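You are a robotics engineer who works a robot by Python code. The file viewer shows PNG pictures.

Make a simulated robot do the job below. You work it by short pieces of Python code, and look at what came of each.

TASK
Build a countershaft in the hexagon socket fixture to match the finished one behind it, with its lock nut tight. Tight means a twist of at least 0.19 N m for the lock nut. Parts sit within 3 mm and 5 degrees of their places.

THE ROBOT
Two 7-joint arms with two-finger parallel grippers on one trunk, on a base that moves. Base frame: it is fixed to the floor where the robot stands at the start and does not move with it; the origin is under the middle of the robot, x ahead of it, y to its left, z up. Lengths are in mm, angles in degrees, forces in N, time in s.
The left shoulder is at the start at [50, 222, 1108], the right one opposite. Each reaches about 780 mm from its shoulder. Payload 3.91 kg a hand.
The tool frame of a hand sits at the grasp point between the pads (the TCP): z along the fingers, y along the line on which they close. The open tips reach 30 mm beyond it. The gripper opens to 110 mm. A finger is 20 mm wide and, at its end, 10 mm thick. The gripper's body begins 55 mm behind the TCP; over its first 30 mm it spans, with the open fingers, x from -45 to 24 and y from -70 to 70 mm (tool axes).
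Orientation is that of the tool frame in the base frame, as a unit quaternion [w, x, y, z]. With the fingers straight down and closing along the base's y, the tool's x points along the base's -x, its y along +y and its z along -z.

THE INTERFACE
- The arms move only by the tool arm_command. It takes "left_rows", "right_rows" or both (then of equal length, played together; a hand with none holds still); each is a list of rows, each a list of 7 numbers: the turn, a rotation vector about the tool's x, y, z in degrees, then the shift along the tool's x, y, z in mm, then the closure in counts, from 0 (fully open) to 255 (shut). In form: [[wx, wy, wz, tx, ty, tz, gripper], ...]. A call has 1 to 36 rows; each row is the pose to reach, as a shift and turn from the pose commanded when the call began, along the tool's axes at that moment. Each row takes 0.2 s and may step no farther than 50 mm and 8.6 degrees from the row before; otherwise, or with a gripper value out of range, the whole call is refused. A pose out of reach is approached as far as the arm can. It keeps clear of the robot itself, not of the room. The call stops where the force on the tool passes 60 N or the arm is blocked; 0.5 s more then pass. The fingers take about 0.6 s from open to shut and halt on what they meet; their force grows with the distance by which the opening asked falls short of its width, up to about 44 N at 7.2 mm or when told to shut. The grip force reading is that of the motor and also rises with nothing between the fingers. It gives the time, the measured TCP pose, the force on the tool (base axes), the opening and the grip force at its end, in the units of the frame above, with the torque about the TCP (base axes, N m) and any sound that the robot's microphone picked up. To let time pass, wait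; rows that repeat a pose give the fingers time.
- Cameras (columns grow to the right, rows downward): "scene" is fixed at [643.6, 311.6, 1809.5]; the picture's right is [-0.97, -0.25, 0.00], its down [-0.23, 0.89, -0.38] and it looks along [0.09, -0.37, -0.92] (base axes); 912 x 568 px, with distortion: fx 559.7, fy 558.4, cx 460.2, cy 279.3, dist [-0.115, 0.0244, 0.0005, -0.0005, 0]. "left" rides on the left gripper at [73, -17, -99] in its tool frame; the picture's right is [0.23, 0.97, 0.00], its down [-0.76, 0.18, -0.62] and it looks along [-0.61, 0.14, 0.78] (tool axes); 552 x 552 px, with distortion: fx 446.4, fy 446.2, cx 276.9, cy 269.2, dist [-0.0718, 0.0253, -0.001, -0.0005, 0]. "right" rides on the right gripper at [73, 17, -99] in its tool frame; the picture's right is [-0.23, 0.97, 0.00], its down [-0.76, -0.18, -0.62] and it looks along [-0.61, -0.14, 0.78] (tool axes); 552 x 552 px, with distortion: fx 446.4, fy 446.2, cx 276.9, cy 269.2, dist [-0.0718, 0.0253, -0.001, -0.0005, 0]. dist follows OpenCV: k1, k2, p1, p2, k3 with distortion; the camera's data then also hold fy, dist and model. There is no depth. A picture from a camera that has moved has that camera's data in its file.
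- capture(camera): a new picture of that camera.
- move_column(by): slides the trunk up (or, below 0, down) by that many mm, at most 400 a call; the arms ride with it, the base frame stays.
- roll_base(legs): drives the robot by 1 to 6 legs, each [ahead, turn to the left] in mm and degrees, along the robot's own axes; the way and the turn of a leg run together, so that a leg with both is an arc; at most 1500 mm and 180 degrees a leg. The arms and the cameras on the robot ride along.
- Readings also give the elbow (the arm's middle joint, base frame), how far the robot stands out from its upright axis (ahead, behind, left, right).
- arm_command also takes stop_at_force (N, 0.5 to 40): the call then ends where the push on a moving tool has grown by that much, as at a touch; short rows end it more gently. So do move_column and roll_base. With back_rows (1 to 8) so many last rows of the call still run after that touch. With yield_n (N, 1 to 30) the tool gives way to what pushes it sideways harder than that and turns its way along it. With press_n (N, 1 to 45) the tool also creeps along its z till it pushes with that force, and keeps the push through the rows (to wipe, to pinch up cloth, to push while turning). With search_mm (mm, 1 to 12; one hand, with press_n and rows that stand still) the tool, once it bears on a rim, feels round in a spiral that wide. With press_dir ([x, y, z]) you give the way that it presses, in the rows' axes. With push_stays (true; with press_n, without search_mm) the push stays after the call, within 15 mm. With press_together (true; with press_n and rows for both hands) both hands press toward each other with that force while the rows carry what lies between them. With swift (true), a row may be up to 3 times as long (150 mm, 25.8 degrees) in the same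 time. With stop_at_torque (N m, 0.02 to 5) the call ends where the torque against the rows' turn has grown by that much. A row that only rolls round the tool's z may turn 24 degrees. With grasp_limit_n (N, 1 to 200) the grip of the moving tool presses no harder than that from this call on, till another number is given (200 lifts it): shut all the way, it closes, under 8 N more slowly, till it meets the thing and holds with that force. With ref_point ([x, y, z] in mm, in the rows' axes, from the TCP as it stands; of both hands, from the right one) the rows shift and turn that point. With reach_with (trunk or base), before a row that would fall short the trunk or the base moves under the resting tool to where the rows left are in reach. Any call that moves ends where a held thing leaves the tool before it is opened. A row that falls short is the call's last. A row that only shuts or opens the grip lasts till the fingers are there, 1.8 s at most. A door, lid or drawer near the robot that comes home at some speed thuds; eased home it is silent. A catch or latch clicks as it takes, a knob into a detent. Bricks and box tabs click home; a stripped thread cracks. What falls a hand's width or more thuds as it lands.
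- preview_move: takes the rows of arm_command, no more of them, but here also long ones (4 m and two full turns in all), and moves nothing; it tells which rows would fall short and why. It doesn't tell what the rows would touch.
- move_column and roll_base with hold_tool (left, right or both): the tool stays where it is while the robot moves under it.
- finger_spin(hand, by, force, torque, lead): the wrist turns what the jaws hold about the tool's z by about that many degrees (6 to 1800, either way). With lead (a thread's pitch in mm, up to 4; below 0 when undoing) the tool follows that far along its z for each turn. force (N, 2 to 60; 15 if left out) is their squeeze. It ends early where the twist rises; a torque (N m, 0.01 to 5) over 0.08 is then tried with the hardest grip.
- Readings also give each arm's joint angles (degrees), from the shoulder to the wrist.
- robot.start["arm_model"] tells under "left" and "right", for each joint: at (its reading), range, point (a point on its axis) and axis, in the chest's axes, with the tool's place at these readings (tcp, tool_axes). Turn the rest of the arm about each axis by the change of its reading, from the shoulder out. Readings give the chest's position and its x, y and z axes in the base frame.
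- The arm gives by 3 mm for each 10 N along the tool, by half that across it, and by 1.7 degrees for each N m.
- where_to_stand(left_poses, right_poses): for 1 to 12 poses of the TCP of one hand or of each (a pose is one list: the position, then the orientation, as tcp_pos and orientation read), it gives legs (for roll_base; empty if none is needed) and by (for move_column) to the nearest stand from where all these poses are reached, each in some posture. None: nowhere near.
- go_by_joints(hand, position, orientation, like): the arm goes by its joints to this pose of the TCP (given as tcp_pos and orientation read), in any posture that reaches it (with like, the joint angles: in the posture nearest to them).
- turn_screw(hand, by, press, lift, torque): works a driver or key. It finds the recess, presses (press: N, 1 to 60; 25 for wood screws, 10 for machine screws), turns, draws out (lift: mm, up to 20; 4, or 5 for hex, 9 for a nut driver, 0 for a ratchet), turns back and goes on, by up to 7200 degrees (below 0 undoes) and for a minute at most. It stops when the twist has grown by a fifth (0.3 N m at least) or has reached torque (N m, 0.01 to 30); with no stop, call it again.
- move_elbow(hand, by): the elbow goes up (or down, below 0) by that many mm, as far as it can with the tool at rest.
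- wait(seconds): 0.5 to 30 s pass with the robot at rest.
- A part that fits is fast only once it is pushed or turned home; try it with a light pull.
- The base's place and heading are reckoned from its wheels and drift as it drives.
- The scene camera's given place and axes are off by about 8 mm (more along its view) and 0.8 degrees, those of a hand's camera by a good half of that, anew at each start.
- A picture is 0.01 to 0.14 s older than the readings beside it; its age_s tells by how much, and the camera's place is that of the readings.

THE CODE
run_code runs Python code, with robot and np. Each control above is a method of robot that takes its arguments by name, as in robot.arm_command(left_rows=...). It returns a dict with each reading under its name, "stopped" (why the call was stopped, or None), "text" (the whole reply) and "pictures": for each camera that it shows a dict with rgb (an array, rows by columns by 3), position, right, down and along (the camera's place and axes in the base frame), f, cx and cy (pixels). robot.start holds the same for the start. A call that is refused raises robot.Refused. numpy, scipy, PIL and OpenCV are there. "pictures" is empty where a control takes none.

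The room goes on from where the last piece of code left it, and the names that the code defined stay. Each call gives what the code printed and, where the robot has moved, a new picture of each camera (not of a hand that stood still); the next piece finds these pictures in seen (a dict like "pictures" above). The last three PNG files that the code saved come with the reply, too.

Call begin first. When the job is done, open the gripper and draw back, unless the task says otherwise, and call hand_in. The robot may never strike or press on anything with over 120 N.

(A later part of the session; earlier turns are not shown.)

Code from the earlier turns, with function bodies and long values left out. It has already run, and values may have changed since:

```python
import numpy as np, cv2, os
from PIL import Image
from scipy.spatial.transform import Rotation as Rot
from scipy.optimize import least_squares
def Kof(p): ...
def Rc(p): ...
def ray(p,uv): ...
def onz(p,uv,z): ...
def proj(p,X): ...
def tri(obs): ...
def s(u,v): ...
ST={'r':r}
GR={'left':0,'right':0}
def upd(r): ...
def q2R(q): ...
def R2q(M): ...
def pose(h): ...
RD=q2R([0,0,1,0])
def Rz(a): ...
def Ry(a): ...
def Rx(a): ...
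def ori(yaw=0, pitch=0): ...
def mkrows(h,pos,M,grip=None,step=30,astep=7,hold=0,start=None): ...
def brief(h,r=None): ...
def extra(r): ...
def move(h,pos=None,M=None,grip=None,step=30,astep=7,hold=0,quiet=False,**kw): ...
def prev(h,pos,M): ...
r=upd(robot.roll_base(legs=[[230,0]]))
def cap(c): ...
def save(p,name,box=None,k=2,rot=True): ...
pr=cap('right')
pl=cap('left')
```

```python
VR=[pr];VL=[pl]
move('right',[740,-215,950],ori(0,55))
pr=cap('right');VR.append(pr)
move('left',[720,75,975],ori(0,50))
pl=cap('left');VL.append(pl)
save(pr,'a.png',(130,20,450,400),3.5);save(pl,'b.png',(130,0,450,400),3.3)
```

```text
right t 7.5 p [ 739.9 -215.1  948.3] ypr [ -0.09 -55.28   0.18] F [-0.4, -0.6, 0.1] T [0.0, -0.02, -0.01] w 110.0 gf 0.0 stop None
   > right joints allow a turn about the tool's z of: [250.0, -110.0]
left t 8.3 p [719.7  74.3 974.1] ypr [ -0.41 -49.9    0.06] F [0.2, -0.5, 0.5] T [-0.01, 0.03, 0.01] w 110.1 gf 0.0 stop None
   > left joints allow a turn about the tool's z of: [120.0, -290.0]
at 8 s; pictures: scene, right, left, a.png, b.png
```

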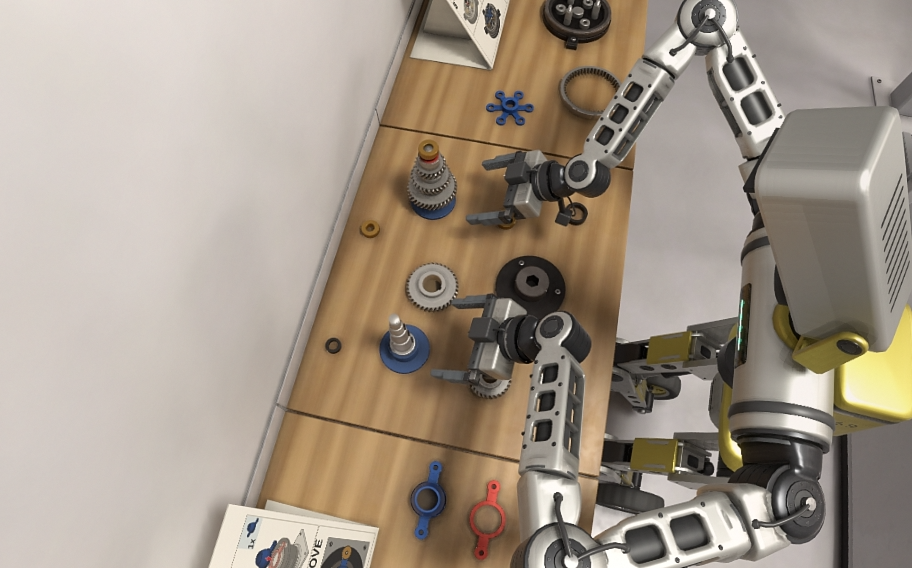

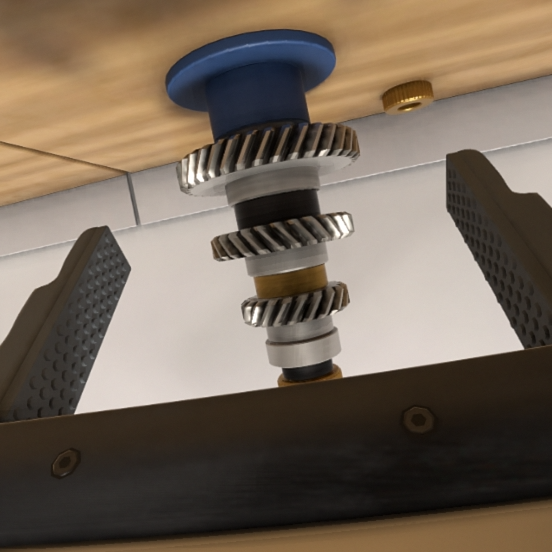

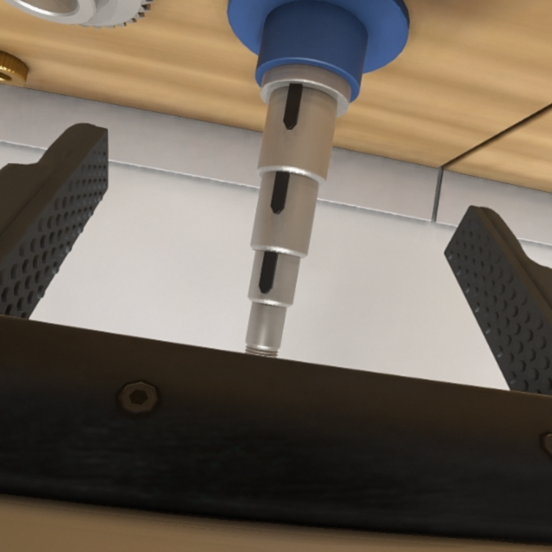

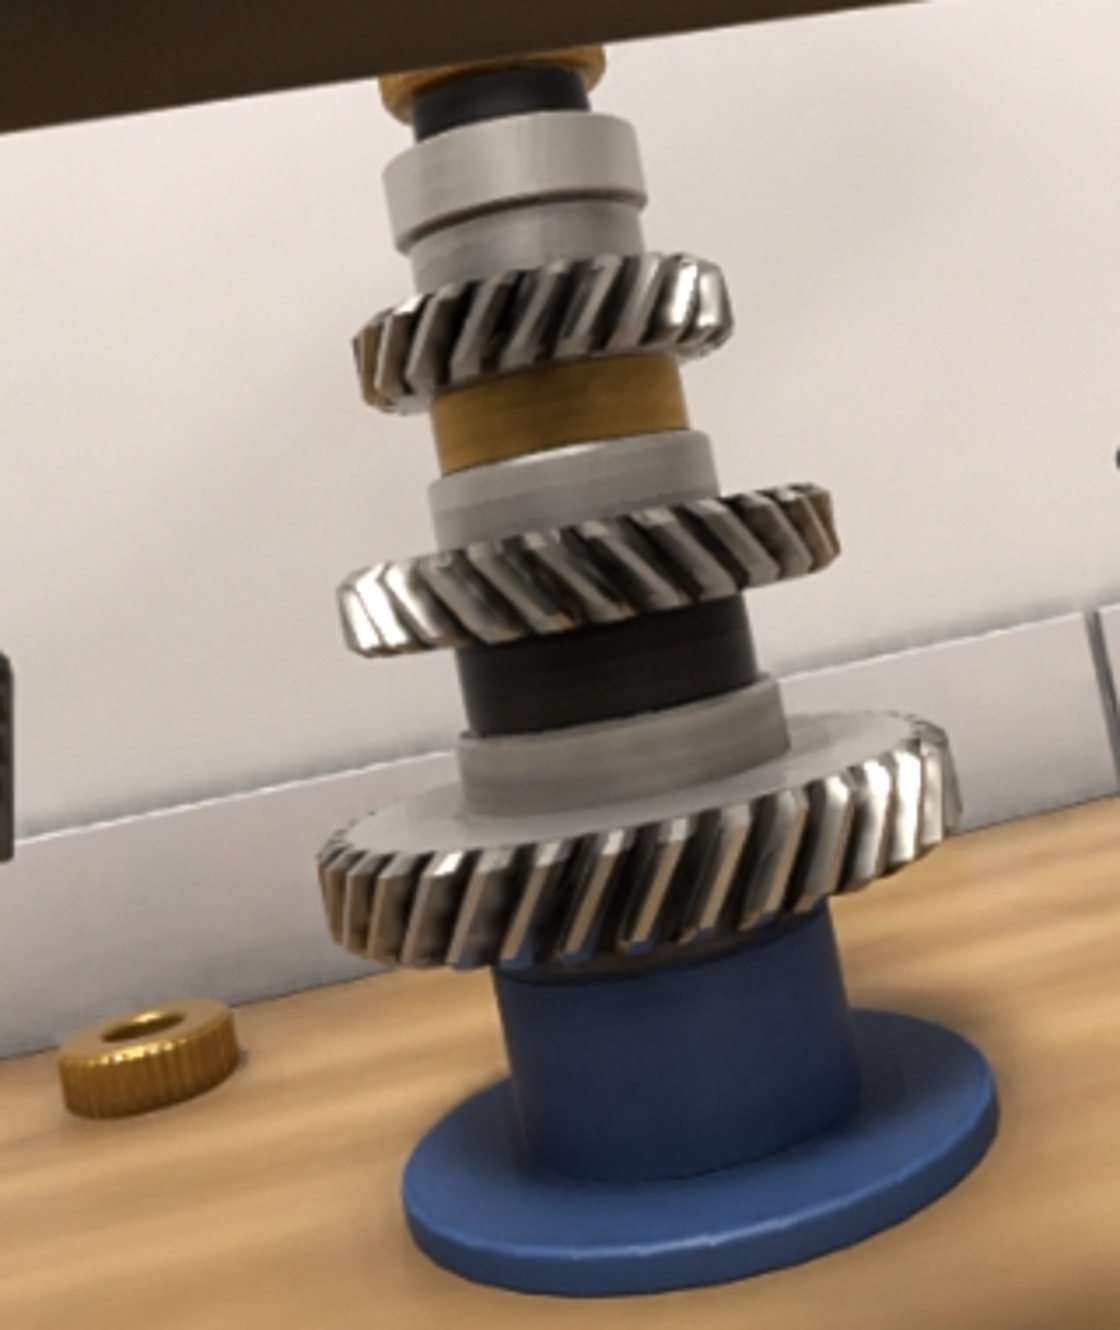

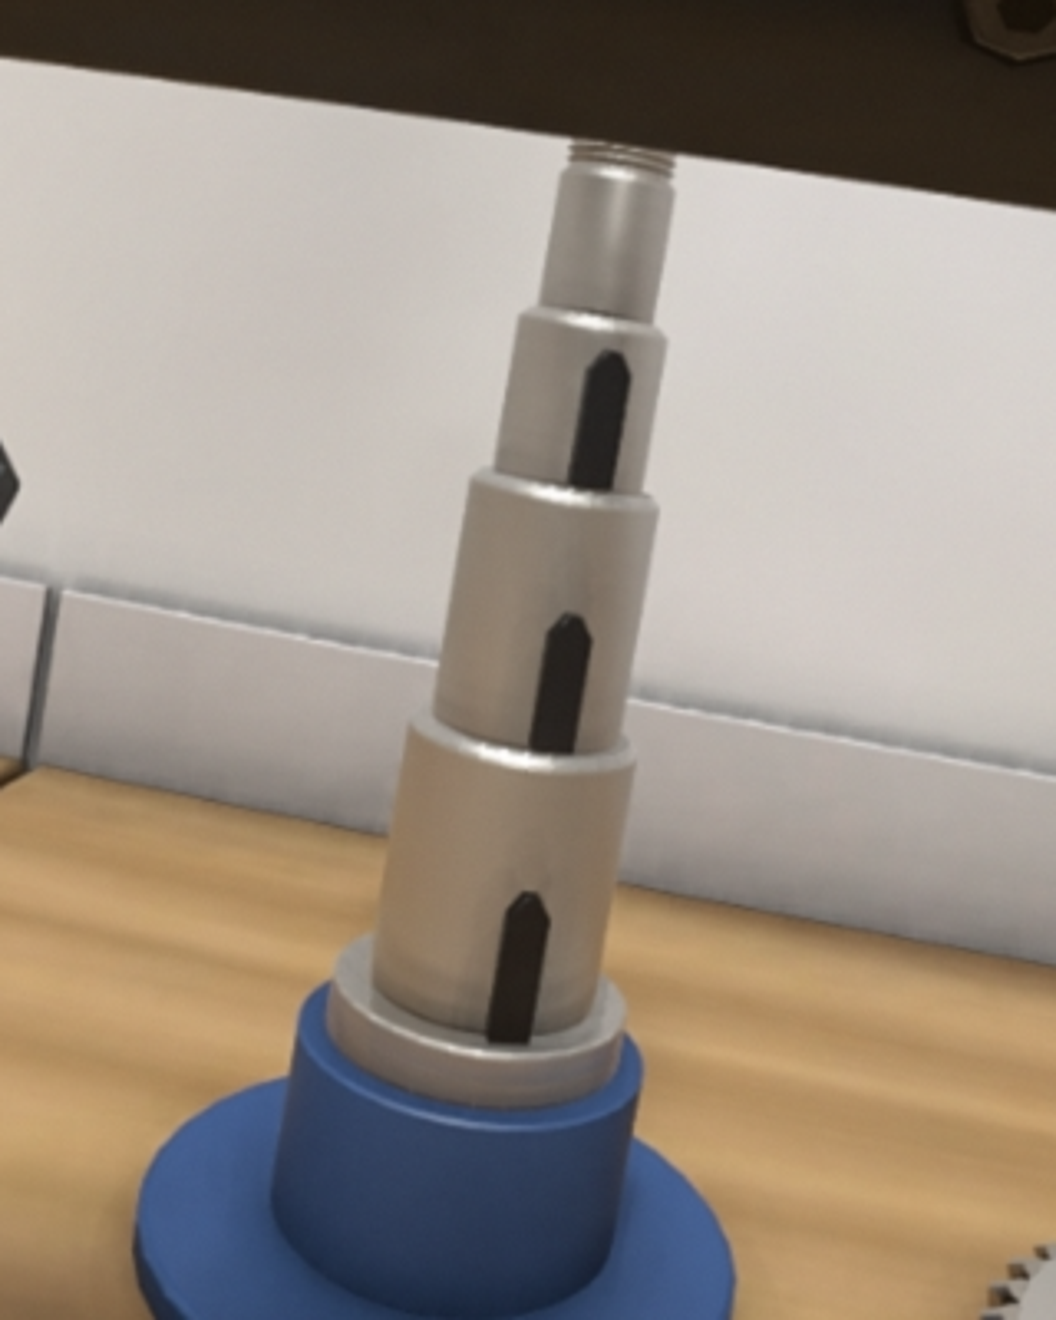

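```python
move('left',[640,200,1090],ori(0,20),quiet=True)
move('right',[660,-215,1030],ori(0,30),quiet=True)
def capp(h):
    rr=robot.capture(camera=h); p=dict(rr['pictures'][h]); upd(rr)
    p['tcp'],p['Rt']=pose(h); p['hand']=h; return p
def lookpose(T,yaw,pitch,d,xo=-15,yo=0):
    M=ori(yaw,pitch); return np.array(T,float)-M@np.array([xo,yo,d]),M
FX=np.array([614,-82,900.])
CR=[]
rr=robot.capture(camera='right'); print(rr.keys())
for yaw,pit,d in [(0,0,90),(45,0,90),(90,0,90),(90,30,90),(45,30,90),(0,25,90),(-40,0,90)]:
    p,M=lookpose(FX,yaw,pit,d); print(p)
    pv=robot.preview_move(right_rows=mkrows('right',p,M,step=45,astep=8))
    if 'every row is in reach' not in pv['text']: print(pv['text']); continue
    move('right',p,M,hold=2); CR.append(capp('right'))
def sheet(ps,name,cols=3,k=1):
    W=552*k; im=Image.new('RGB',(int(W*cols),int(W*((len(ps)+cols-1)//cols))))
    for i,p in enumerate(ps):
        a=p['rgb'] if isinstance(p,dict) else p
        im.paste(Image.fromarray(a).resize((int(W),int(W)),Image.BICUBIC),(int(W*(i%cols)),int(W*(i//cols))))
    im.save(name)
sheet(CR,'a.png')
```

```text
dict_keys(['stopped', 'text', 'taken', 'pictures'])
[599. -82. 990.]
right hand would fall short: row 4 (row 4: joint 1, 2 at its end (1 is at the shoulder); short by 12.0 mm and 2.0 degrees; another posture of the arm reaches the last pose; with reach_with the robot looks for a place from which the rows are in reach)
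[603.39 -92.61 990.  ]
right t 14.0 p [601.9 -97.2 989.3] ypr [44.92  0.12  0.3 ] F [0.2, 0.7, 1.2] T [-0.01, 0.0, -0.01] w 110.0 gf 0.1 stop None
   > left_mean force: [-0.04, -0.26, -0.05]
   > right_mean force: [-0.1, 0.02, -0.06]
   > right joints allow a turn about the tool's z of: [0.0, 0.0]
[614. -97. 990.]
right hand would fall short: row 1, 2, 3, 4, 5, 6 (row 1: joint 1, 2 at its end (1 is at the shoulder); short by 3.0 mm and 4.0 degrees; another posture of the arm reaches the last pose; with reach_with the robot looks for a place from which the rows are in reach)
[ 614.   -139.99  970.44]
right hand would fall short: row 4, 5, 6, 7 (row 4: joint 1, 7 at its end (1 is at the shoulder); short by 9.0 mm and 8.0 degrees; another posture of the arm reaches the last pose; with reach_with the robot looks for a place from which the rows are in reach)
[ 572.99 -123.01  970.44]
right t 15.5 p [ 573.6 -119.8  970.3] ypr [ 45.54 -30.    -0.41] F [-0.3, -1.1, 0.6] T [0.0, 0.0, 0.01] w 110.0 gf 0.0 stop None
   > left_mean force: [-0.01, 0.2, 0.45]
   > right_mean force: [-0.02, -0.48, 0.19]
   > right joints allow a turn about the tool's z of: [310.0, -40.0]
[562.37 -82.   975.23]
right hand would fall short: row 6 (row 6: joint 1, 2 at its end (1 is at the shoulder); short by 4.0 mm and 3.0 degrees; another posture of the arm reaches the last pose; with reach_with the robot looks for a place from which the rows are in reach)
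[602.51 -72.36 990.  ]
right hand would fall short: row 10, 11, 12 (row 10: joint 1, 2 at its end (1 is at the shoulder); short by 5.0 mm and 6.0 degrees; another posture of the arm reaches the last pose; with reach_with the robot looks for a place from which the rows are in reach)
at 16 s; pictures: scene, right, left, a.png
```

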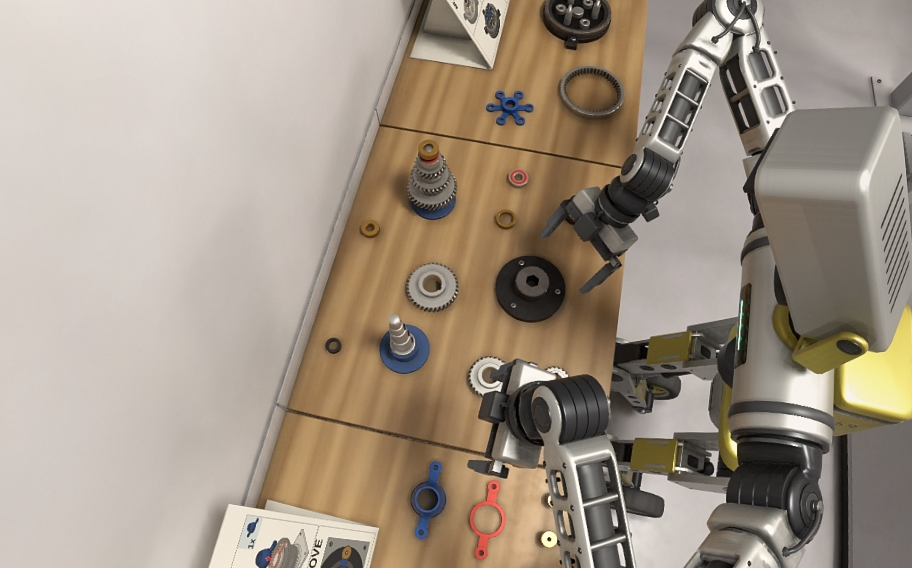

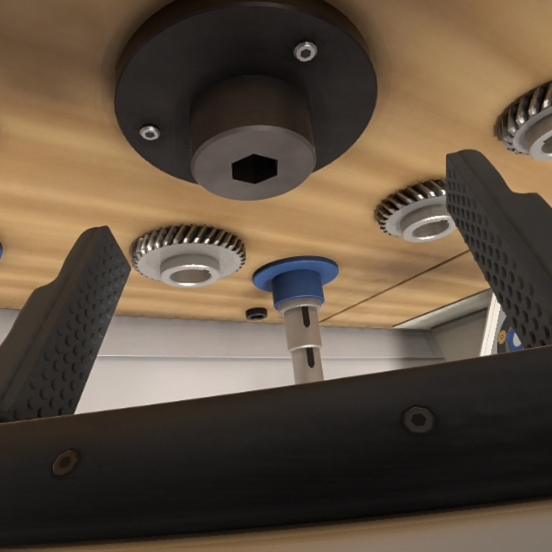

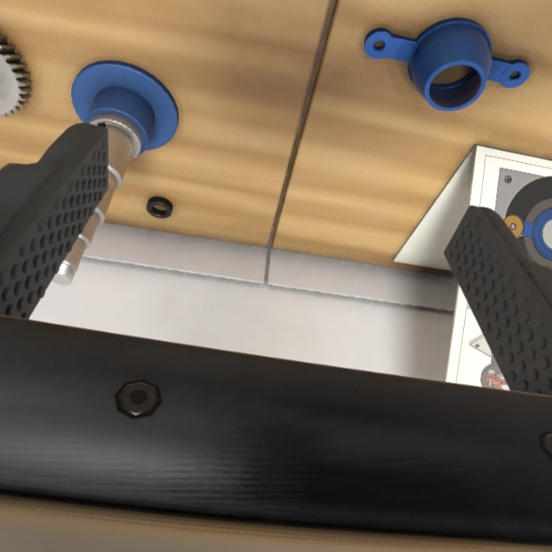

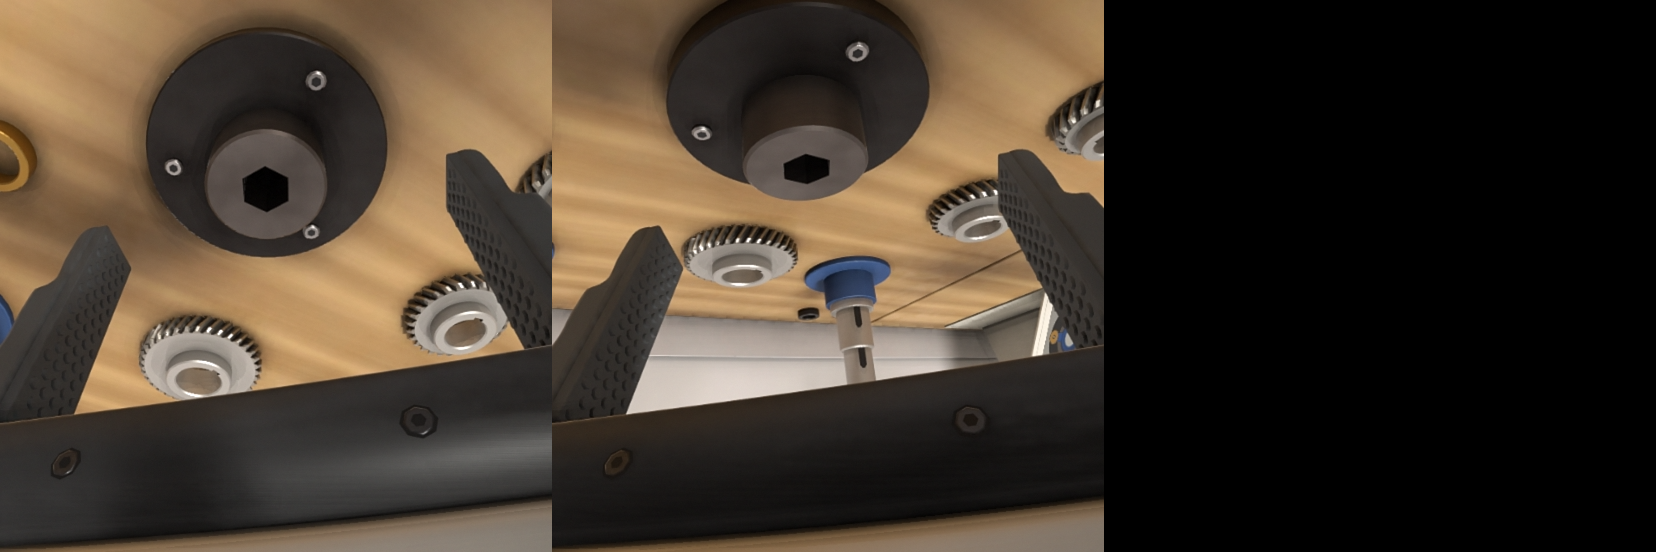

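```python
AM=robot.start['arm_model']
def fk(h,q,chest=None,full=False):
    m=AM[h]; Rr=np.eye(3); t=np.zeros(3); pts=[]
    for i in range(7):
        a=np.array(m['axis'][i]);a=a/np.linalg.norm(a);p=np.array(m['point'][i])
        pts.append(Rr@p+t)
        Ri=Rot.from_rotvec(a*np.radians(q[i]-m['at'][i])).as_matrix()
        t=Rr@(p-Ri@p)+t; Rr=Rr@Ri
    P=Rr@np.array(m['tcp'])+t; M=Rr@np.array(m['tool_axes']).T
    c=np.array(ST['r']['chest position']) if chest is None else np.array(chest[0])
    A=np.array(ST['r']['chest axes']).T if chest is None else chest[1]
    if full: return A@P+c,A@M,np.array([A@x+c for x in pts])
    return A@P+c,A@M
def ik(h,pos,M,q0,chest=None,wq=0.002):
    rg=np.array(AM[h]['range']); mid=rg.mean(1); half=(rg[:,1]-rg[:,0])/2
    def f(q):
        P,Mm=fk(h,q,chest)
        return np.r_[P-pos,Rot.from_matrix(Mm.T@M).as_rotvec()*200,wq*(q-q0),0.5*((q-mid)/half)**6]
    s_=least_squares(f,np.clip(q0,rg[:,0]+1,rg[:,1]-1),bounds=(rg[:,0],rg[:,1]),max_nfev=60)
    return s_.x,np.linalg.norm(s_.fun[:6])
def J(h): return np.array(ST['r'][h+'_joint angles'])
for h in ('left','right'): print(J(h),fk(h,J(h))[0],pose(h)[0],ST['r'][h+'_elbow'])
q0=np.array([60,40,-50,90,-60,60,-60.])
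for p,M in [([620,-270,1130],ori(0,0)),([614,-82,990],ori(0,0)),([614,-82,990],ori(60,0)),([614,-82,1060],ori(60,42)),([614,-82,920],ori(60,42)),([786,-42,890],ori(58,42)),([561,-261,890],ori(30,42))]:
    q,e=ik('right',np.array(p,float),M,q0); print(p,q,round(e,1),fk('right',q,full=True)[2][3])
```

```text
[ 121.7   54.4  -93.5  118.   -81.4   91.9 -116.4] [ 639.55  201.42 1090.84] [ 640.2  201.9 1090.2] [444.2, 447.5, 1206.0]
[ -50.8  126.5   55.3  141.2  -98.5   48.6 -135.8] [ 573.75 -120.46  970.21] [ 573.6 -119.8  970.3] [433.5, -455.1, 1217.8]
[620, -270, 1130] [ 139.28   53.71 -113.12  100.64  -59.36  102.57 -135.64] 0.0 [ 408.62 -452.65 1247.42]
[614, -82, 990] [ 109.11   30.56  -97.99  109.39  -73.88   86.45 -102.94] 0.0 [ 530.87 -358.13 1192.34]
[614, -82, 990] [ 101.62   30.97  -89.37  109.39  -78.39   92.9  -161.34] 0.0 [ 538.27 -359.91 1161.46]
[614, -82, 1060] [  82.55   52.16  -60.13  128.8   -90.43   71.21 -162.72] 0.0 [ 474.01 -448.2  1092.16]
[614, -82, 920] [ 101.54   54.77 -113.63  131.4  -112.59   35.47 -153.21] 0.0 [ 462.56 -456.33 1137.23]
[786, -42, 890] [  98.94   29.63 -117.74   90.93  -90.     24.49 -172.  ] 14.3 [ 543.94 -355.67 1140.1 ]
[561, -261, 890] [  12.07  102.91  -40.36  144.   -136.93   26.94 -135.15] 4.1 [ 281.53 -516.43 1163.57]
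at 16 s; pictures: none, as the robot has not moved
```

```python
q0=np.array([90,40,-90,100,90,-70,50.])
for p,M in [([620,-270,1130],ori(0,0)),([614,-82,990],ori(0,0)),([614,-82,990],ori(60,0)),([614,-82,1050],ori(120,0)),([614,-82,1060],ori(60,42)),([614,-82,920],ori(60,42)),([786,-42,890],ori(58,42)),([561,-261,890],ori(30,42)),([561,-261,890],ori(70,42)),([689,-215,890],ori(50,0)),([685,-310,890],ori(50,0)),([931,-126,890],ori(20,40))]:
    q,e=ik('right',np.array(p,float),M,q0); print(p,q,round(e,1),fk('right',q,full=True)[2][3])
print()
for q0 in (np.array([90,40,-90,100,-90,70,-110.]),np.array([90,40,-90,100,90,-70,50.])):
  for p,M in [([802,82,1000],ori(0,0)),([802,82,1060],ori(0,0)),([614,-82,1060],ori(0,0)),([614,-82,1060],ori(-30,0)),([614,-82,1060],ori(30,0)),([647,96,900],ori(0,0)),([539,78,900],ori(0,0)),([539,78,900],ori(60,0)),([614,-82,1000],ori(-50,0)),([786,-42,890],ori(-50,42)),([614,-82,920],ori(-50,42)),([614,-82,1060],ori(-50,42)),([924,109,890],ori(-20,40))]:
    q,e=ik('left',np.array(p,float),M,q0); print(p,q,round(e,1),fk('left',q,full=True)[2][3])
  print()
```

```text
[620, -270, 1130] [ 140.7    53.34 -115.05  100.66  121.3  -101.74   43.88] 0.0 [ 406.39 -451.55 1251.22]
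[614, -82, 990] [ 111.71   30.19 -100.98  109.41  107.76  -84.2    76.4 ] 0.0 [ 527.88 -356.55 1203.03]
[614, -82, 990] [ 110.95   30.31 -100.1   109.42  107.27  -84.85   16.61] 0.0 [ 528.77 -357.07 1199.9 ]
[614, -82, 1050] [119.13  29.46 -99.03 105.28 115.79 -89.08 -46.53] 0.0 [ 514.65 -353.01 1235.92]
[614, -82, 1060] [ 96.03  55.43 -75.48 128.83  93.58 -62.35  17.04] 0.0 [ 461.35 -457.86 1132.18]
[614, -82, 920] [ 78.95  57.28 -88.52 131.42  67.61 -47.66  19.23] 0.0 [ 452.56 -463.36 1074.18]
[786, -42, 890] [ 77.17  33.05 -85.68  86.92  83.54 -44.87  -6.16] 0.0 [ 532.44 -369.49 1051.38]
[561, -261, 890] [ 12.13 102.89 -40.43 144.    43.06 -26.93  44.83] 4.2 [ 281.48 -516.46 1163.46]
[561, -261, 890] [ 76.71  93.9  -94.27 127.3  113.51 -44.54 -53.26] 0.0 [ 277.24 -521.72 1106.36]
[689, -215, 890] [ 93.51  46.67 -99.88  98.84  91.27 -82.39   1.76] 0.0 [ 496.52 -426.8  1117.7 ]
[685, -310, 890] [ 92.75  59.34 -98.81  97.46  90.56 -83.42 -12.14] 0.0 [ 446.77 -469.69 1112.78]
[931, -126, 890] [ 82.07  19.21 -89.35  51.25  74.35 -44.96  17.2 ] 0.0 [ 563.31 -302.98 1068.3 ]

[802, 82, 1000] [ 104.27    9.62 -102.36   50.44  -72.91   91.48 -140.36] 0.0 [ 568.12  250.87 1176.66]
[802, 82, 1060] [ 110.87    6.27 -105.2    43.33  -66.64   96.62 -144.24] 0.0 [ 559.76  233.74 1208.92]
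[614, -82, 1060] [ 120.04   -0.79  -98.54   80.38  -58.88   87.15 -101.8 ] 0.0 [ 538.26  196.59 1253.97]
[614, -82, 1060] [ 118.17   -0.54  -96.27   80.39  -61.16   88.84 -130.82] 0.0 [ 542.63  197.78 1246.17]
[614, -82, 1060] [120.64  -0.89 -99.28  80.37 -58.14  86.61 -72.13] 0.0 [ 536.81  196.12 1256.44]
[647, 96, 900] [  96.34   31.96 -101.06  104.93  -86.74   81.2  -107.67] 0.0 [ 541.47  361.31 1132.91]
[539, 78, 900] [  97.77   32.21 -101.61  127.08  -89.21   80.12  -85.74] 0.0 [ 540.15  362.5  1139.16]
[539, 78, 900] [  97.83   32.2  -101.67  127.07  -89.18   80.07  -25.75] 0.0 [ 540.16  362.44 1139.4 ]
[614, -82, 1000] [ 106.93    0.4   -93.55   85.04  -72.83   88.18 -146.04] 0.0 [ 564.63  202.51 1193.22]
[786, -42, 890] [  95.22   17.42 -112.19   83.91 -101.53   30.44 -152.66] 0.0 [ 568.61  291.8  1126.51]
[614, -82, 920] [  90.74   18.9  -100.23  119.61 -132.31   57.91 -114.83] 0.0 [ 567.6   298.14 1107.85]
[614, -82, 1060] [ 109.07   20.03  -88.87  117.28 -104.48   61.85 -123.54] 0.0 [ 550.25  303.58 1201.63]
[924, 109, 890] [  88.68   18.61 -104.31   54.38  -97.76   39.35 -156.19] 0.0 [ 567.68  296.96 1096.09]

[802, 82, 1000] [ 103.62    9.72 -100.81   50.41  105.69  -92.16   39.84] 0.0 [ 568.72  251.27 1173.92]
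[802, 82, 1060] [ 109.57    6.54 -101.61   43.28  110.01  -97.93   36.27] 0.0 [ 561.55  234.86 1203.66]
[614, -82, 1060] [118.17  -0.57 -96.23  80.36 118.83 -88.87  79.2 ] 0.0 [ 542.62  197.63 1246.17]
[614, -82, 1060] [117.84  -0.53 -95.82  80.37 118.43 -89.18  49.37] 0.0 [ 543.36  197.83 1244.78]
[614, -82, 1060] [118.57  -0.62 -96.72  80.35 119.32 -88.51 108.99] 0.0 [ 541.7   197.38 1247.86]
[647, 96, 900] [  96.22   31.96 -100.88  104.94   93.18  -81.35   72.36] 0.0 [ 541.53  361.3  1132.41]
[539, 78, 900] [  97.65   32.21 -101.46  127.1    90.76  -80.26   94.31] 0.0 [ 540.23  362.48 1138.66]
[539, 78, 900] [  98.57   32.04 -102.37  127.09   91.14  -79.44  154.28] 0.0 [ 540.11  361.77 1142.57]
[614, -82, 1000] [109.63   0.14 -96.57  85.03 110.19 -85.57  33.09] 0.0 [ 560.55  201.26 1205.55]
[786, -42, 890] [ 80.11  20.29 -90.42  83.94  67.72 -44.9   20.23] 0.0 [ 561.46  304.82 1058.39]
[614, -82, 920] [ 80.87  19.81 -91.17 119.66  45.98 -65.    57.71] 0.0 [ 562.72  302.44 1061.78]
[614, -82, 1060] [103.69  19.68 -83.75 117.31  73.18 -66.92  54.93] 0.0 [ 557.89  301.95 1177.68]
[924, 109, 890] [ 82.26  19.35 -90.    54.4   71.69 -45.55  21.72] 0.0 [ 564.45  300.14 1068.99]
at 16 s; pictures: none, as the robot has not moved
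```

```python
move('right',[600,-200,1080],ori(30,25))
move('right',[630,-330,1190],ori(10,20))
q,e=ik('right',np.array([630,-330,1190.]),ori(20,25),np.array([110,50,-90,100,100,-80,30.])); print(q,e,J('right'))
# check the joint-space path
for t in np.linspace(0,1,11):
    P,M,pts=fk('right',J('right')*(1-t)+q*t,full=True); print(P,pts[3])
```

```text
right t 17.0 p [ 601.7 -199.6 1081. ] ypr [ 30.18 -24.85  -0.12] F [-0.5, 0.6, -0.5] T [0.02, -0.01, -0.01] w 110.0 gf 0.1 stop None
   > right joints allow a turn about the tool's z of: [340.0, -20.0]
right t 18.7 p [ 628.3 -330.3 1189.5] ypr [  9.65 -19.54   0.09] F [0.2, -0.3, -0.4] T [-0.03, 0.02, -0.03] w 110.0 gf 0.0 stop None
   > right joints allow a turn about the tool's z of: [350.0, -20.0]
[139.87  69.47 -98.84 102.32 109.46 -98.66  16.59] 0.0007127972807310221 [ -23.2  117.2   58.2  100.3  -65.5   96.1 -155.8]
[ 629.19 -330.48 1189.81] [ 347.38 -480.4  1242.47]
[ 629.86 -303.27 1228.73] [ 307.89 -493.33 1231.03]
[ 630.32 -298.07 1296.21] [ 279.55 -504.19 1208.12]
[ 629.41 -331.33 1369.45] [ 265.36 -512.57 1179.34]
[ 634.41 -396.03 1416.12] [ 265.87 -518.17 1151.02]
[ 656.41 -461.16 1417.32] [ 279.12 -520.85 1129.09]
[ 694.85 -491.25 1378.62] [ 300.95 -520.61 1118.19]
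[ 730.37 -471.26 1320.32] [ 325.74 -517.6  1120.88]
[ 737.01 -416.64 1261.49] [ 347.35 -512.11 1137.25]
[ 701.47 -360.59 1214.67] [ 360.13 -504.51 1164.97]
[ 630. -330. 1190.] [ 359.75 -495.24 1199.72]
at 19 s; pictures: scene, right
```

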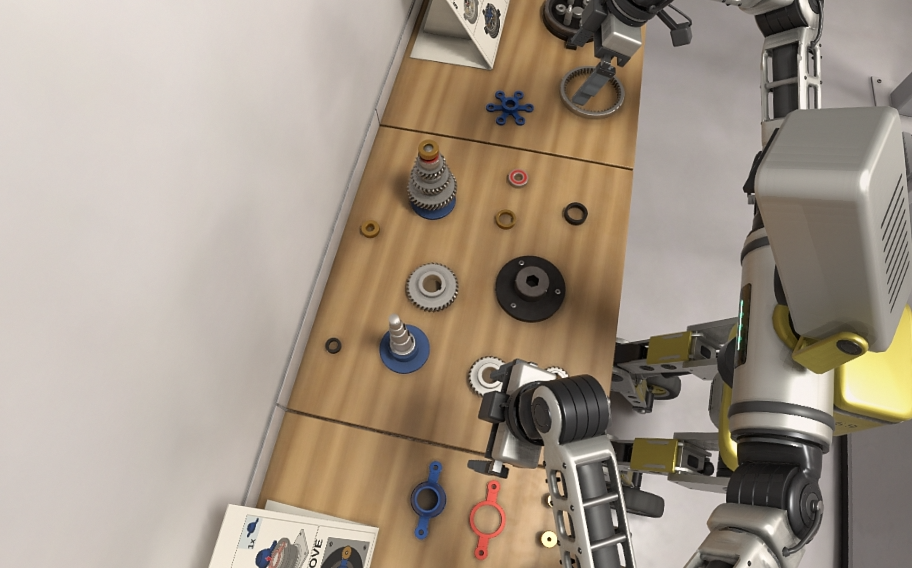

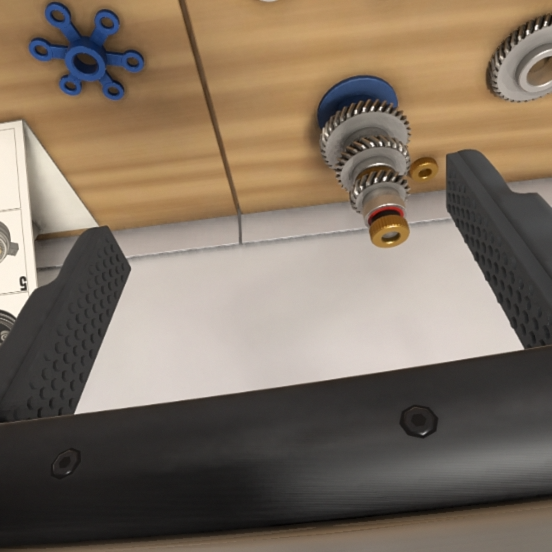

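```python
try:
    r=upd(robot.go_by_joints(hand='right',position=[630,-330,1190],orientation=R2q(ori(20,25)),like=[float(x) for x in q])); brief('right'); extra(r); print(J('right'))
except robot.Refused as e: print('refused',e)
```

```text
refused it found no way there; nothing moved
at 19 s; pictures: scene
```

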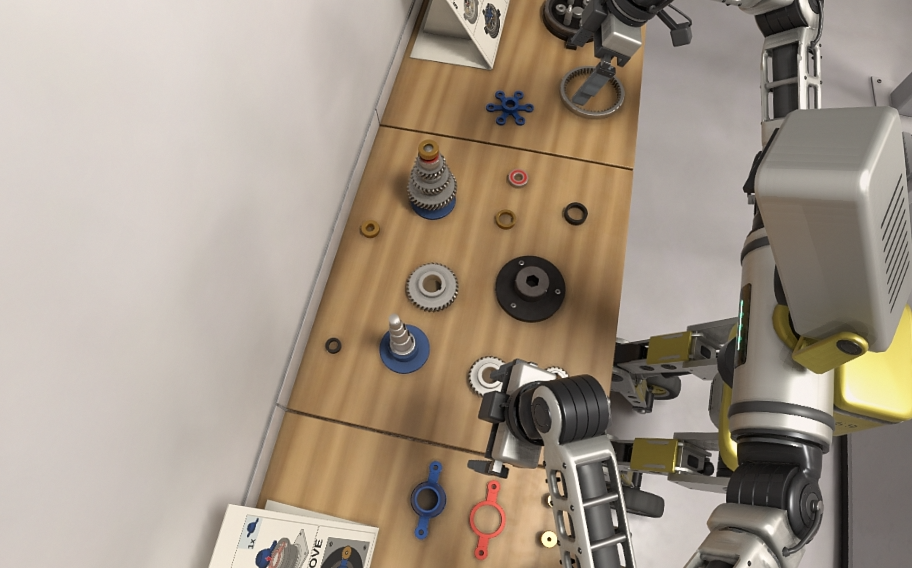

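```python
qa=J('right').copy()
for t in (0.35,0.68,1.0):
    qq=qa*(1-t)+q*t; P,M=fk('right',qq)
    try:
        r=upd(robot.go_by_joints(hand='right',position=[float(x) for x in P],orientation=R2q(M),like=[float(x) for x in qq])); brief('right'); extra(r); print(J('right'))
    except robot.Refused as e: print('refused',t,e); break
```

```text
right t 21.8 p [ 630.9 -361.8 1398.5] ypr [-27.09  44.77 119.62] F [0.6, 0.1, -1.2] T [-0.03, 0.04, 0.02] w 110.0 gf 0.1 stop None
[  29.3  121.6  -11.   100.8   47.    36.4 -134.7]
right t 24.5 p [ 725.  -478.5 1331.1] ypr [  87.12  -16.47 -100.19] F [0.1, 0.1, -0.7] T [0.01, 0.01, 0.03] w 110.0 gf 0.1 stop None
[ 10.5 140.4 -17.6 101.7 137.9  19.5 -72.8]
refused 1.0 it found no way there; nothing moved
at 24 s; pictures: scene, right
```

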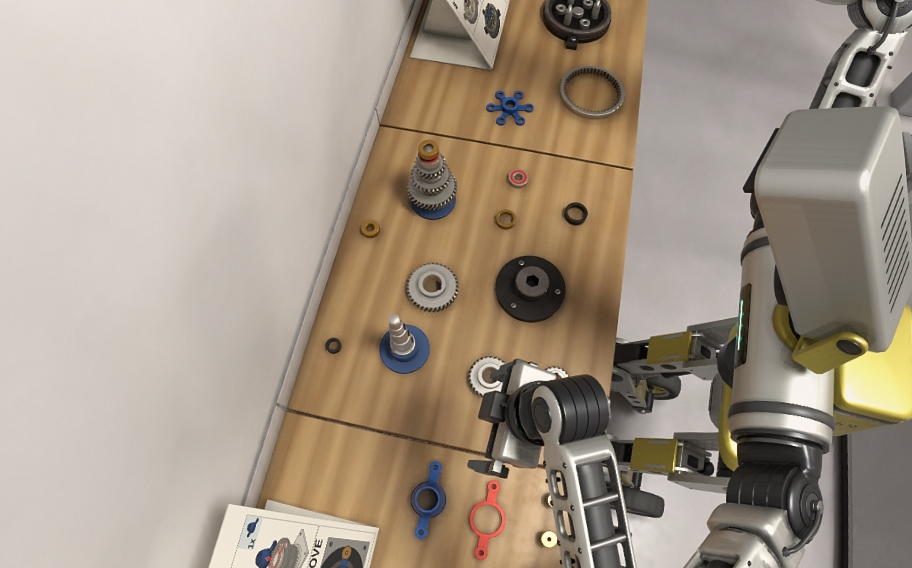

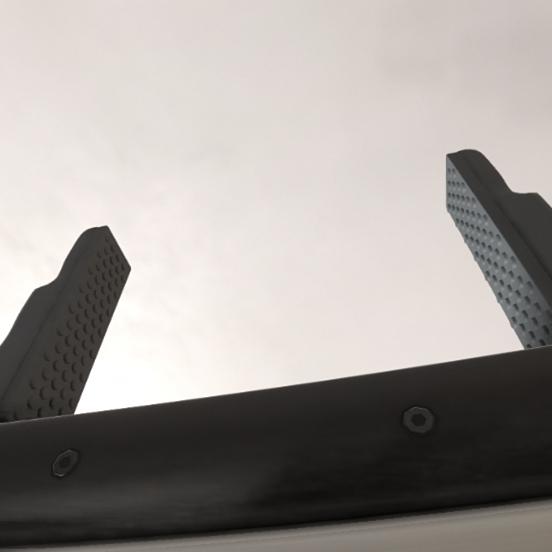

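```python
print(ST['r']['right_elbow'])
def gj(h,qq):
    P,M=fk(h,qq)
    try:
        r=upd(robot.go_by_joints(hand=h,position=[float(x) for x in P],orientation=R2q(M),like=[float(x) for x in qq])); brief(h); extra(r); print(J(h),r[h+'_elbow']); return True
    except robot.Refused as e: print('refused',e); return False
qt=np.array([105,60,-75,100,95,-60,10.]); print(fk('right',qt))
for t in np.linspace(0,1,6):
    P,M,pts=fk('right',J('right')*(1-t)+qt*t,full=True); print(P,pts[3])
gj('right',qt)
```

```text
[255.2, -419.2, 1331.7]
(array([ 764.44, -216.07, 1180.45]), array([[-0.46, -0.57,  0.68],
       [-0.31,  0.82,  0.48],
       [-0.83,  0.01, -0.55]]))
[ 725.57 -478.95 1330.95] [ 255.75 -417.88 1332.65]
[ 687.8  -545.67 1267.87] [ 214.78 -474.7  1255.25]
[ 701.85 -527.5  1192.66] [ 227.7  -510.17 1172.57]
[ 741.43 -439.78 1151.82] [ 286.88 -521.55 1117.07]
[ 767.34 -321.44 1153.49] [ 367.34 -508.28 1110.35]
[ 764.44 -216.07 1180.45] [ 436.6  -471.92 1155.38]
refused it found no way there; nothing moved
at 24 s; pictures: scene
```

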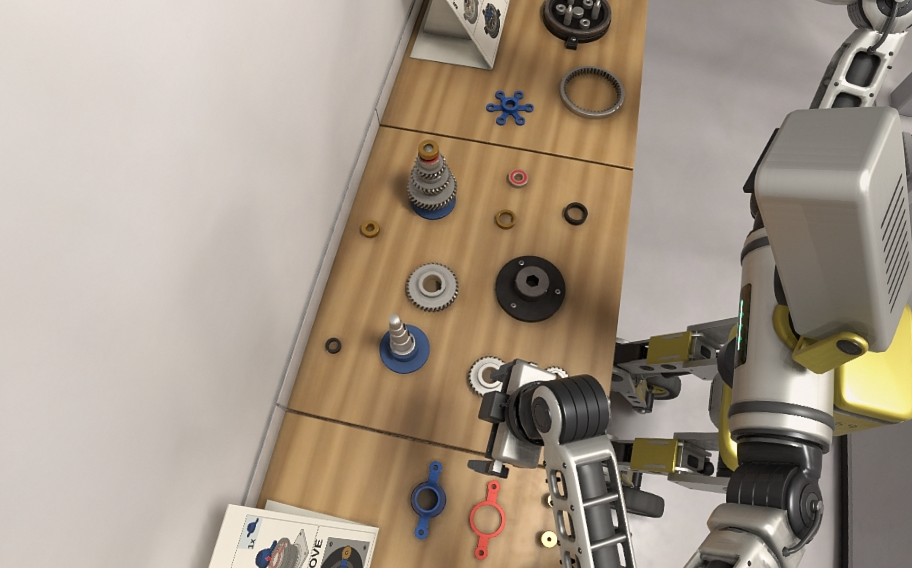

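```python
cands=[[40,50,-20,100,120,-40,-40],[50,40,-20,100,100,-50,-40],[60,50,-40,100,100,-50,-20],[60,30,-30,95,60,-60,0],[70,50,-50,100,100,-50,0]]
for c in cands:
    c=np.array(c,float); print(c)
    for t in np.linspace(0,1,5)[1:]:
        P,M,pts=fk('right',J('right')*(1-t)+c*t,full=True); print('   ',P,pts[3],M[:,2])
```

```text
[ 40.  50. -20. 100. 120. -40. -40.]
    [ 733.47 -498.84 1235.54] [ 255.12 -489.68 1240.15] [1.   0.   0.02]
    [ 755.83 -447.21 1153.57] [ 286.24 -520.53 1134.14] [ 0.97  0.25 -0.05]
    [ 773.99 -339.89 1110.47] [ 345.22 -505.68 1037.34] [ 0.83  0.56 -0.02]
    [ 765.67 -203.33 1113.67] [ 418.8 -447.4  969. ] [0.55 0.83 0.07]
[ 50.  40. -20. 100. 100. -50. -40.]
    [ 731.85 -494.44 1236.47] [ 253.43 -495.24 1228.03] [1.   0.03 0.02]
    [ 758.9 -430.1 1160.9] [ 296.97 -521.21 1112.34] [ 0.95  0.3  -0.04]
    [ 781.39 -306.03 1131.26] [ 377.04 -490.88 1019.21] [ 0.79  0.61 -0.03]
    [ 770.08 -152.77 1150.02] [ 468.25 -409.97  972.51] [ 0.51  0.86 -0.02]
[ 60.  50. -40. 100. 100. -50. -20.]
    [ 721.45 -514.64 1228.33] [ 243.63 -490.42 1236.09] [ 1.   -0.02 -0.01]
    [ 750.63 -453.08 1134.21] [ 282.18 -520.81 1131.78] [ 0.96  0.24 -0.15]
    [ 779.69 -316.8  1087.81] [ 362.79 -504.32 1052.41] [ 0.79  0.57 -0.22]
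    [ 771.05 -148.71 1090.97] [ 459.96 -443.61 1020.18] [ 0.5   0.81 -0.31]
[ 60.  30. -30.  95.  60. -60.   0.]
    [ 731.13 -507.95 1221.14] [ 252.86 -500.6  1215.  ] [ 1.    0.02 -0.01]
    [ 775.14 -442.13 1123.96] [ 311.86 -519.5  1091.13] [ 0.96  0.24 -0.14]
    [ 825.3  -301.15 1084.35] [ 413.5  -470.24 1008.03] [ 0.85  0.46 -0.23]
    [ 837.8  -123.2  1112.91] [ 514.46 -364.14  991.13] [ 0.73  0.6  -0.32]
[ 70.  50. -50. 100. 100. -50.   0.]
    [ 715.36 -523.81 1228.09] [ 238.03 -490.78 1233.68] [ 1.   -0.04 -0.01]
    [ 749.18 -456.16 1133.26] [ 280.32 -520.94 1130.34] [ 0.96  0.24 -0.14]
    [ 781.93 -305.04 1093.45] [ 369.94 -503.72 1061.52] [ 0.78  0.58 -0.23]
    [ 767.42 -126.55 1102.1 ] [ 473.29 -442.05 1050.14] [ 0.48  0.8  -0.37]
at 24 s; pictures: none, as the robot has not moved
```

```python
cands=[[70,50,-30,100,110,-50,-30],[80,45,-40,100,100,-60,-20],[60,55,-20,105,120,-45,-40],[90,50,-50,105,100,-70,0],[45,60,-5,105,140,-45,-60]]
for c in cands:
    c=np.array(c,float)
    Ps=np.array([fk('right',J('right')*(1-t)+c*t)[0] for t in np.linspace(0,1,9)]); print(c,Ps[-1],'minz',Ps[:,2].min(),'maxx',Ps[:,0].max())
    if Ps[:,2].min()>1160 and Ps[:,0].max()<800 and Ps[-1,1]<-150:
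        if gj('right',c): break
```

```text
[ 70.  50. -30. 100. 110. -50. -30.] [ 734.37 -164.77 1254.74] minz 1211.823470185235 maxx 759.1125088536038
refused it found no way there; nothing moved
[ 80.  45. -40. 100. 100. -60. -20.] [ 732.01 -114.34 1229.59] minz 1185.999059278784 maxx 765.8332050692529
[ 60.  55. -20. 105. 120. -45. -40.] [ 703.43 -197.11 1267.36] minz 1228.7195969364711 maxx 736.648553747857
right t 27.4 p [ 705.1 -196.2 1267.4] ypr [ 179.27  -73.72 -118.11] F [-0.5, 0.5, 0.1] T [0.01, 0.02, -0.02] w 110.0 gf 0.0 stop None
[-12.9 135.    9.  104.6  66.6  50.5  47.1] [344.0, -429.4, 1313.9]
at 27 s; pictures: scene, right
```

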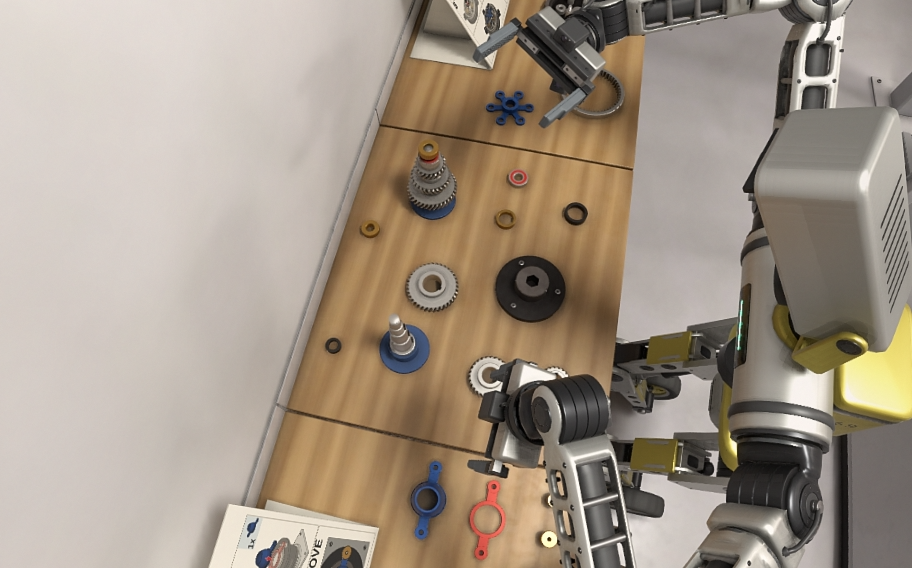

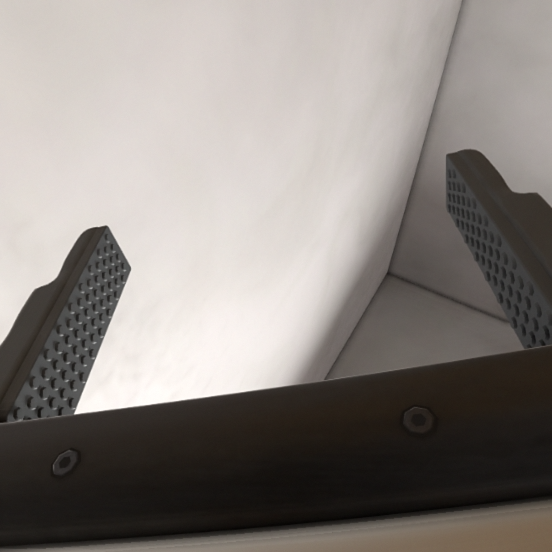

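```python
def jrows(h,qs,n):
    p0,R0=pose(h); Pf,Mf=fk(h,J(h)); rows=[]; qa=J(h)
    for qb,k in zip(qs,n):
        for t in np.linspace(0,1,k+1)[1:]:
            P,M=fk(h,qa*(1-t)+qb*t)
            rows.append([*map(float,Rot.from_matrix(Mf.T@M).as_rotvec(degrees=True)),*map(float,Mf.T@(P-Pf)),GR[h]])
        qa=qb
    return rows
# wrist place such that the elbow circle passes the sideways point
qs_=np.array([15,90,0,105,110,-60,20.]); P,M,pts=fk('right',qs_,full=True); print('wrist',pts[5],'elbow',pts[3])
Wt=pts[5]
def f(x): 
    return fk('right',np.r_[x[0],125,x[1],x[2],0,0,0],full=True)[2][5]-Wt
x=least_squares(f,[10,0,105]).x; print(x,f(x))
q1_=np.r_[x[0],125,x[1],x[2],80,30,30]; q2_=np.r_[x[0],125,x[1],x[2],80,-50,30]
rows=jrows('right',[q1_,q2_],[10,12])
print(fk('right',q1_),fk('right',q2_))
print(robot.preview_move(right_rows=rows)['text'])
```

```text
wrist [ 571.08 -466.68 1185.58] elbow [ 297.24 -521.2  1112.29]
[  0.39 -14.6  104.99] [0. 0. 0.]
(array([ 744.46, -389.66, 1195.39]), array([[ 0.11, -0.39,  0.91],
       [-0.13,  0.91,  0.41],
       [-0.99, -0.16,  0.05]])) (array([ 656.17, -558.61, 1042.67]), array([[-0.88,  0.18,  0.45],
       [-0.07,  0.87, -0.48],
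       [-0.48, -0.46, -0.75]]))
every row is in reach
at 27 s; pictures: scene
```

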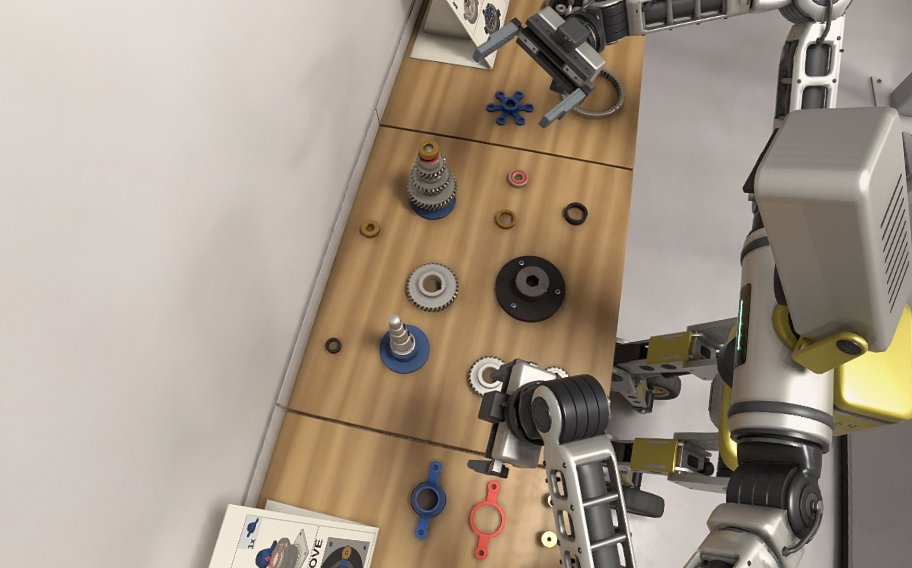

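```python
q1_=np.r_[x[0],125,x[1],x[2],100,25,10]; q2_=np.r_[x[0],125,x[1],x[2],115,-35,0]
print(fk('right',q2_))
rows=jrows('right',[q1_,q2_],[10,10])
pv=robot.preview_move(right_rows=rows)['text']; print(pv)
if 'every row' in pv:
    r=upd(robot.arm_command(right_rows=rows)); brief('right'); print(J('right'),r['right_elbow'],r['chest position'])
```

```text
(array([ 681.15, -472.4 , 1030.78]), array([[-0.81, -0.12,  0.58],
       [-0.16,  0.99, -0.03],
       [-0.57, -0.12, -0.81]]))
every row is in reach
right t 31.9 p [ 678.  -470.6 1032.3] ypr [ 11.52 -34.46  -8.41] F [0.6, -0.2, 0.4] T [0.01, 0.01, 0.01] w 110.0 gf 0.0 stop None
[  8.7 108.5  -8.4 105.6  96.8 -51.8   7.2] [284.3, -506.7, 1198.7] [229.0, -0.3, 1108.3]
at 32 s; pictures: scene, right
```

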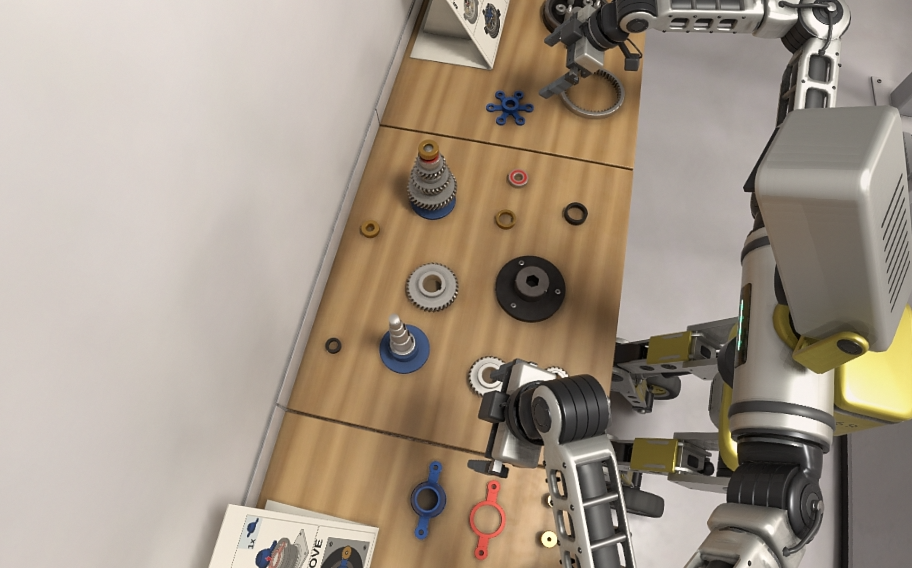

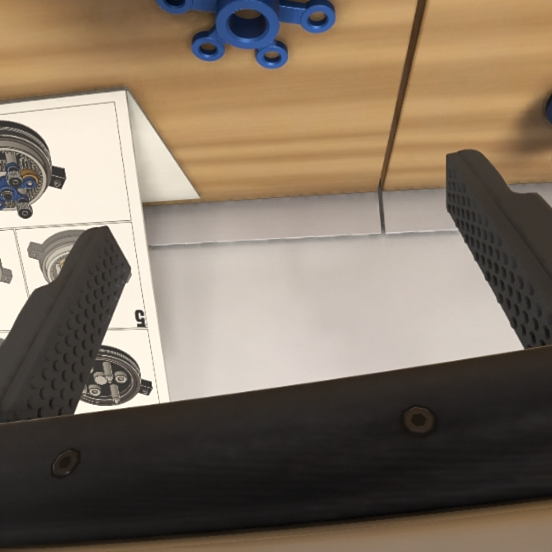

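```python
r=upd(robot.move_elbow(hand='right',by=-190)); brief('right'); extra(r); print(J('right'),r['right_elbow'],r['chest position'])
```

```text
right t 33.0 p [ 678.2 -471.8 1034. ] ypr [ 11.7  -34.7   -8.49] F [-0.2, -0.1, -0.4] T [0.01, -0.03, 0.02] w 110.0 gf 0.1 stop None
   > right hand out of reach, approached as far as the arm can: row 1
[ 22.2  92.   -8.3 105.4  84.3 -69.2   7.2] [294.4, -521.0, 1122.7] [230.2, 0.4, 1107.4]
at 33 s; pictures: scene
```

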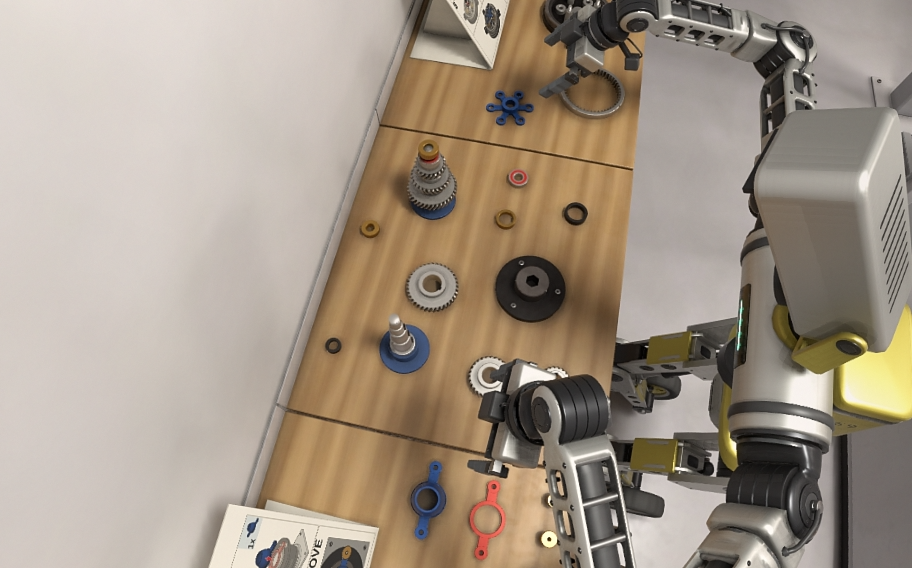

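```python
r=upd(robot.move_elbow(hand='right',by=-70)); brief('right'); extra(r); print(J('right'),r['right_elbow'],r['chest position'])
```

```text
right t 34.7 p [ 678.2 -471.7 1033.8] ypr [ 11.52 -34.73  -8.32] F [-0.2, -0.1, -0.1] T [-0.02, -0.01, -0.01] w 110.0 gf 0.1 stop None
   > right hand out of reach, approached as far as the arm can: row 1
[ 22.4  90.9  -7.  105.2  83.8 -70.8   7. ] [293.5, -519.9, 1114.9] [229.3, 0.5, 1104.2]
at 35 s; pictures: scene
```

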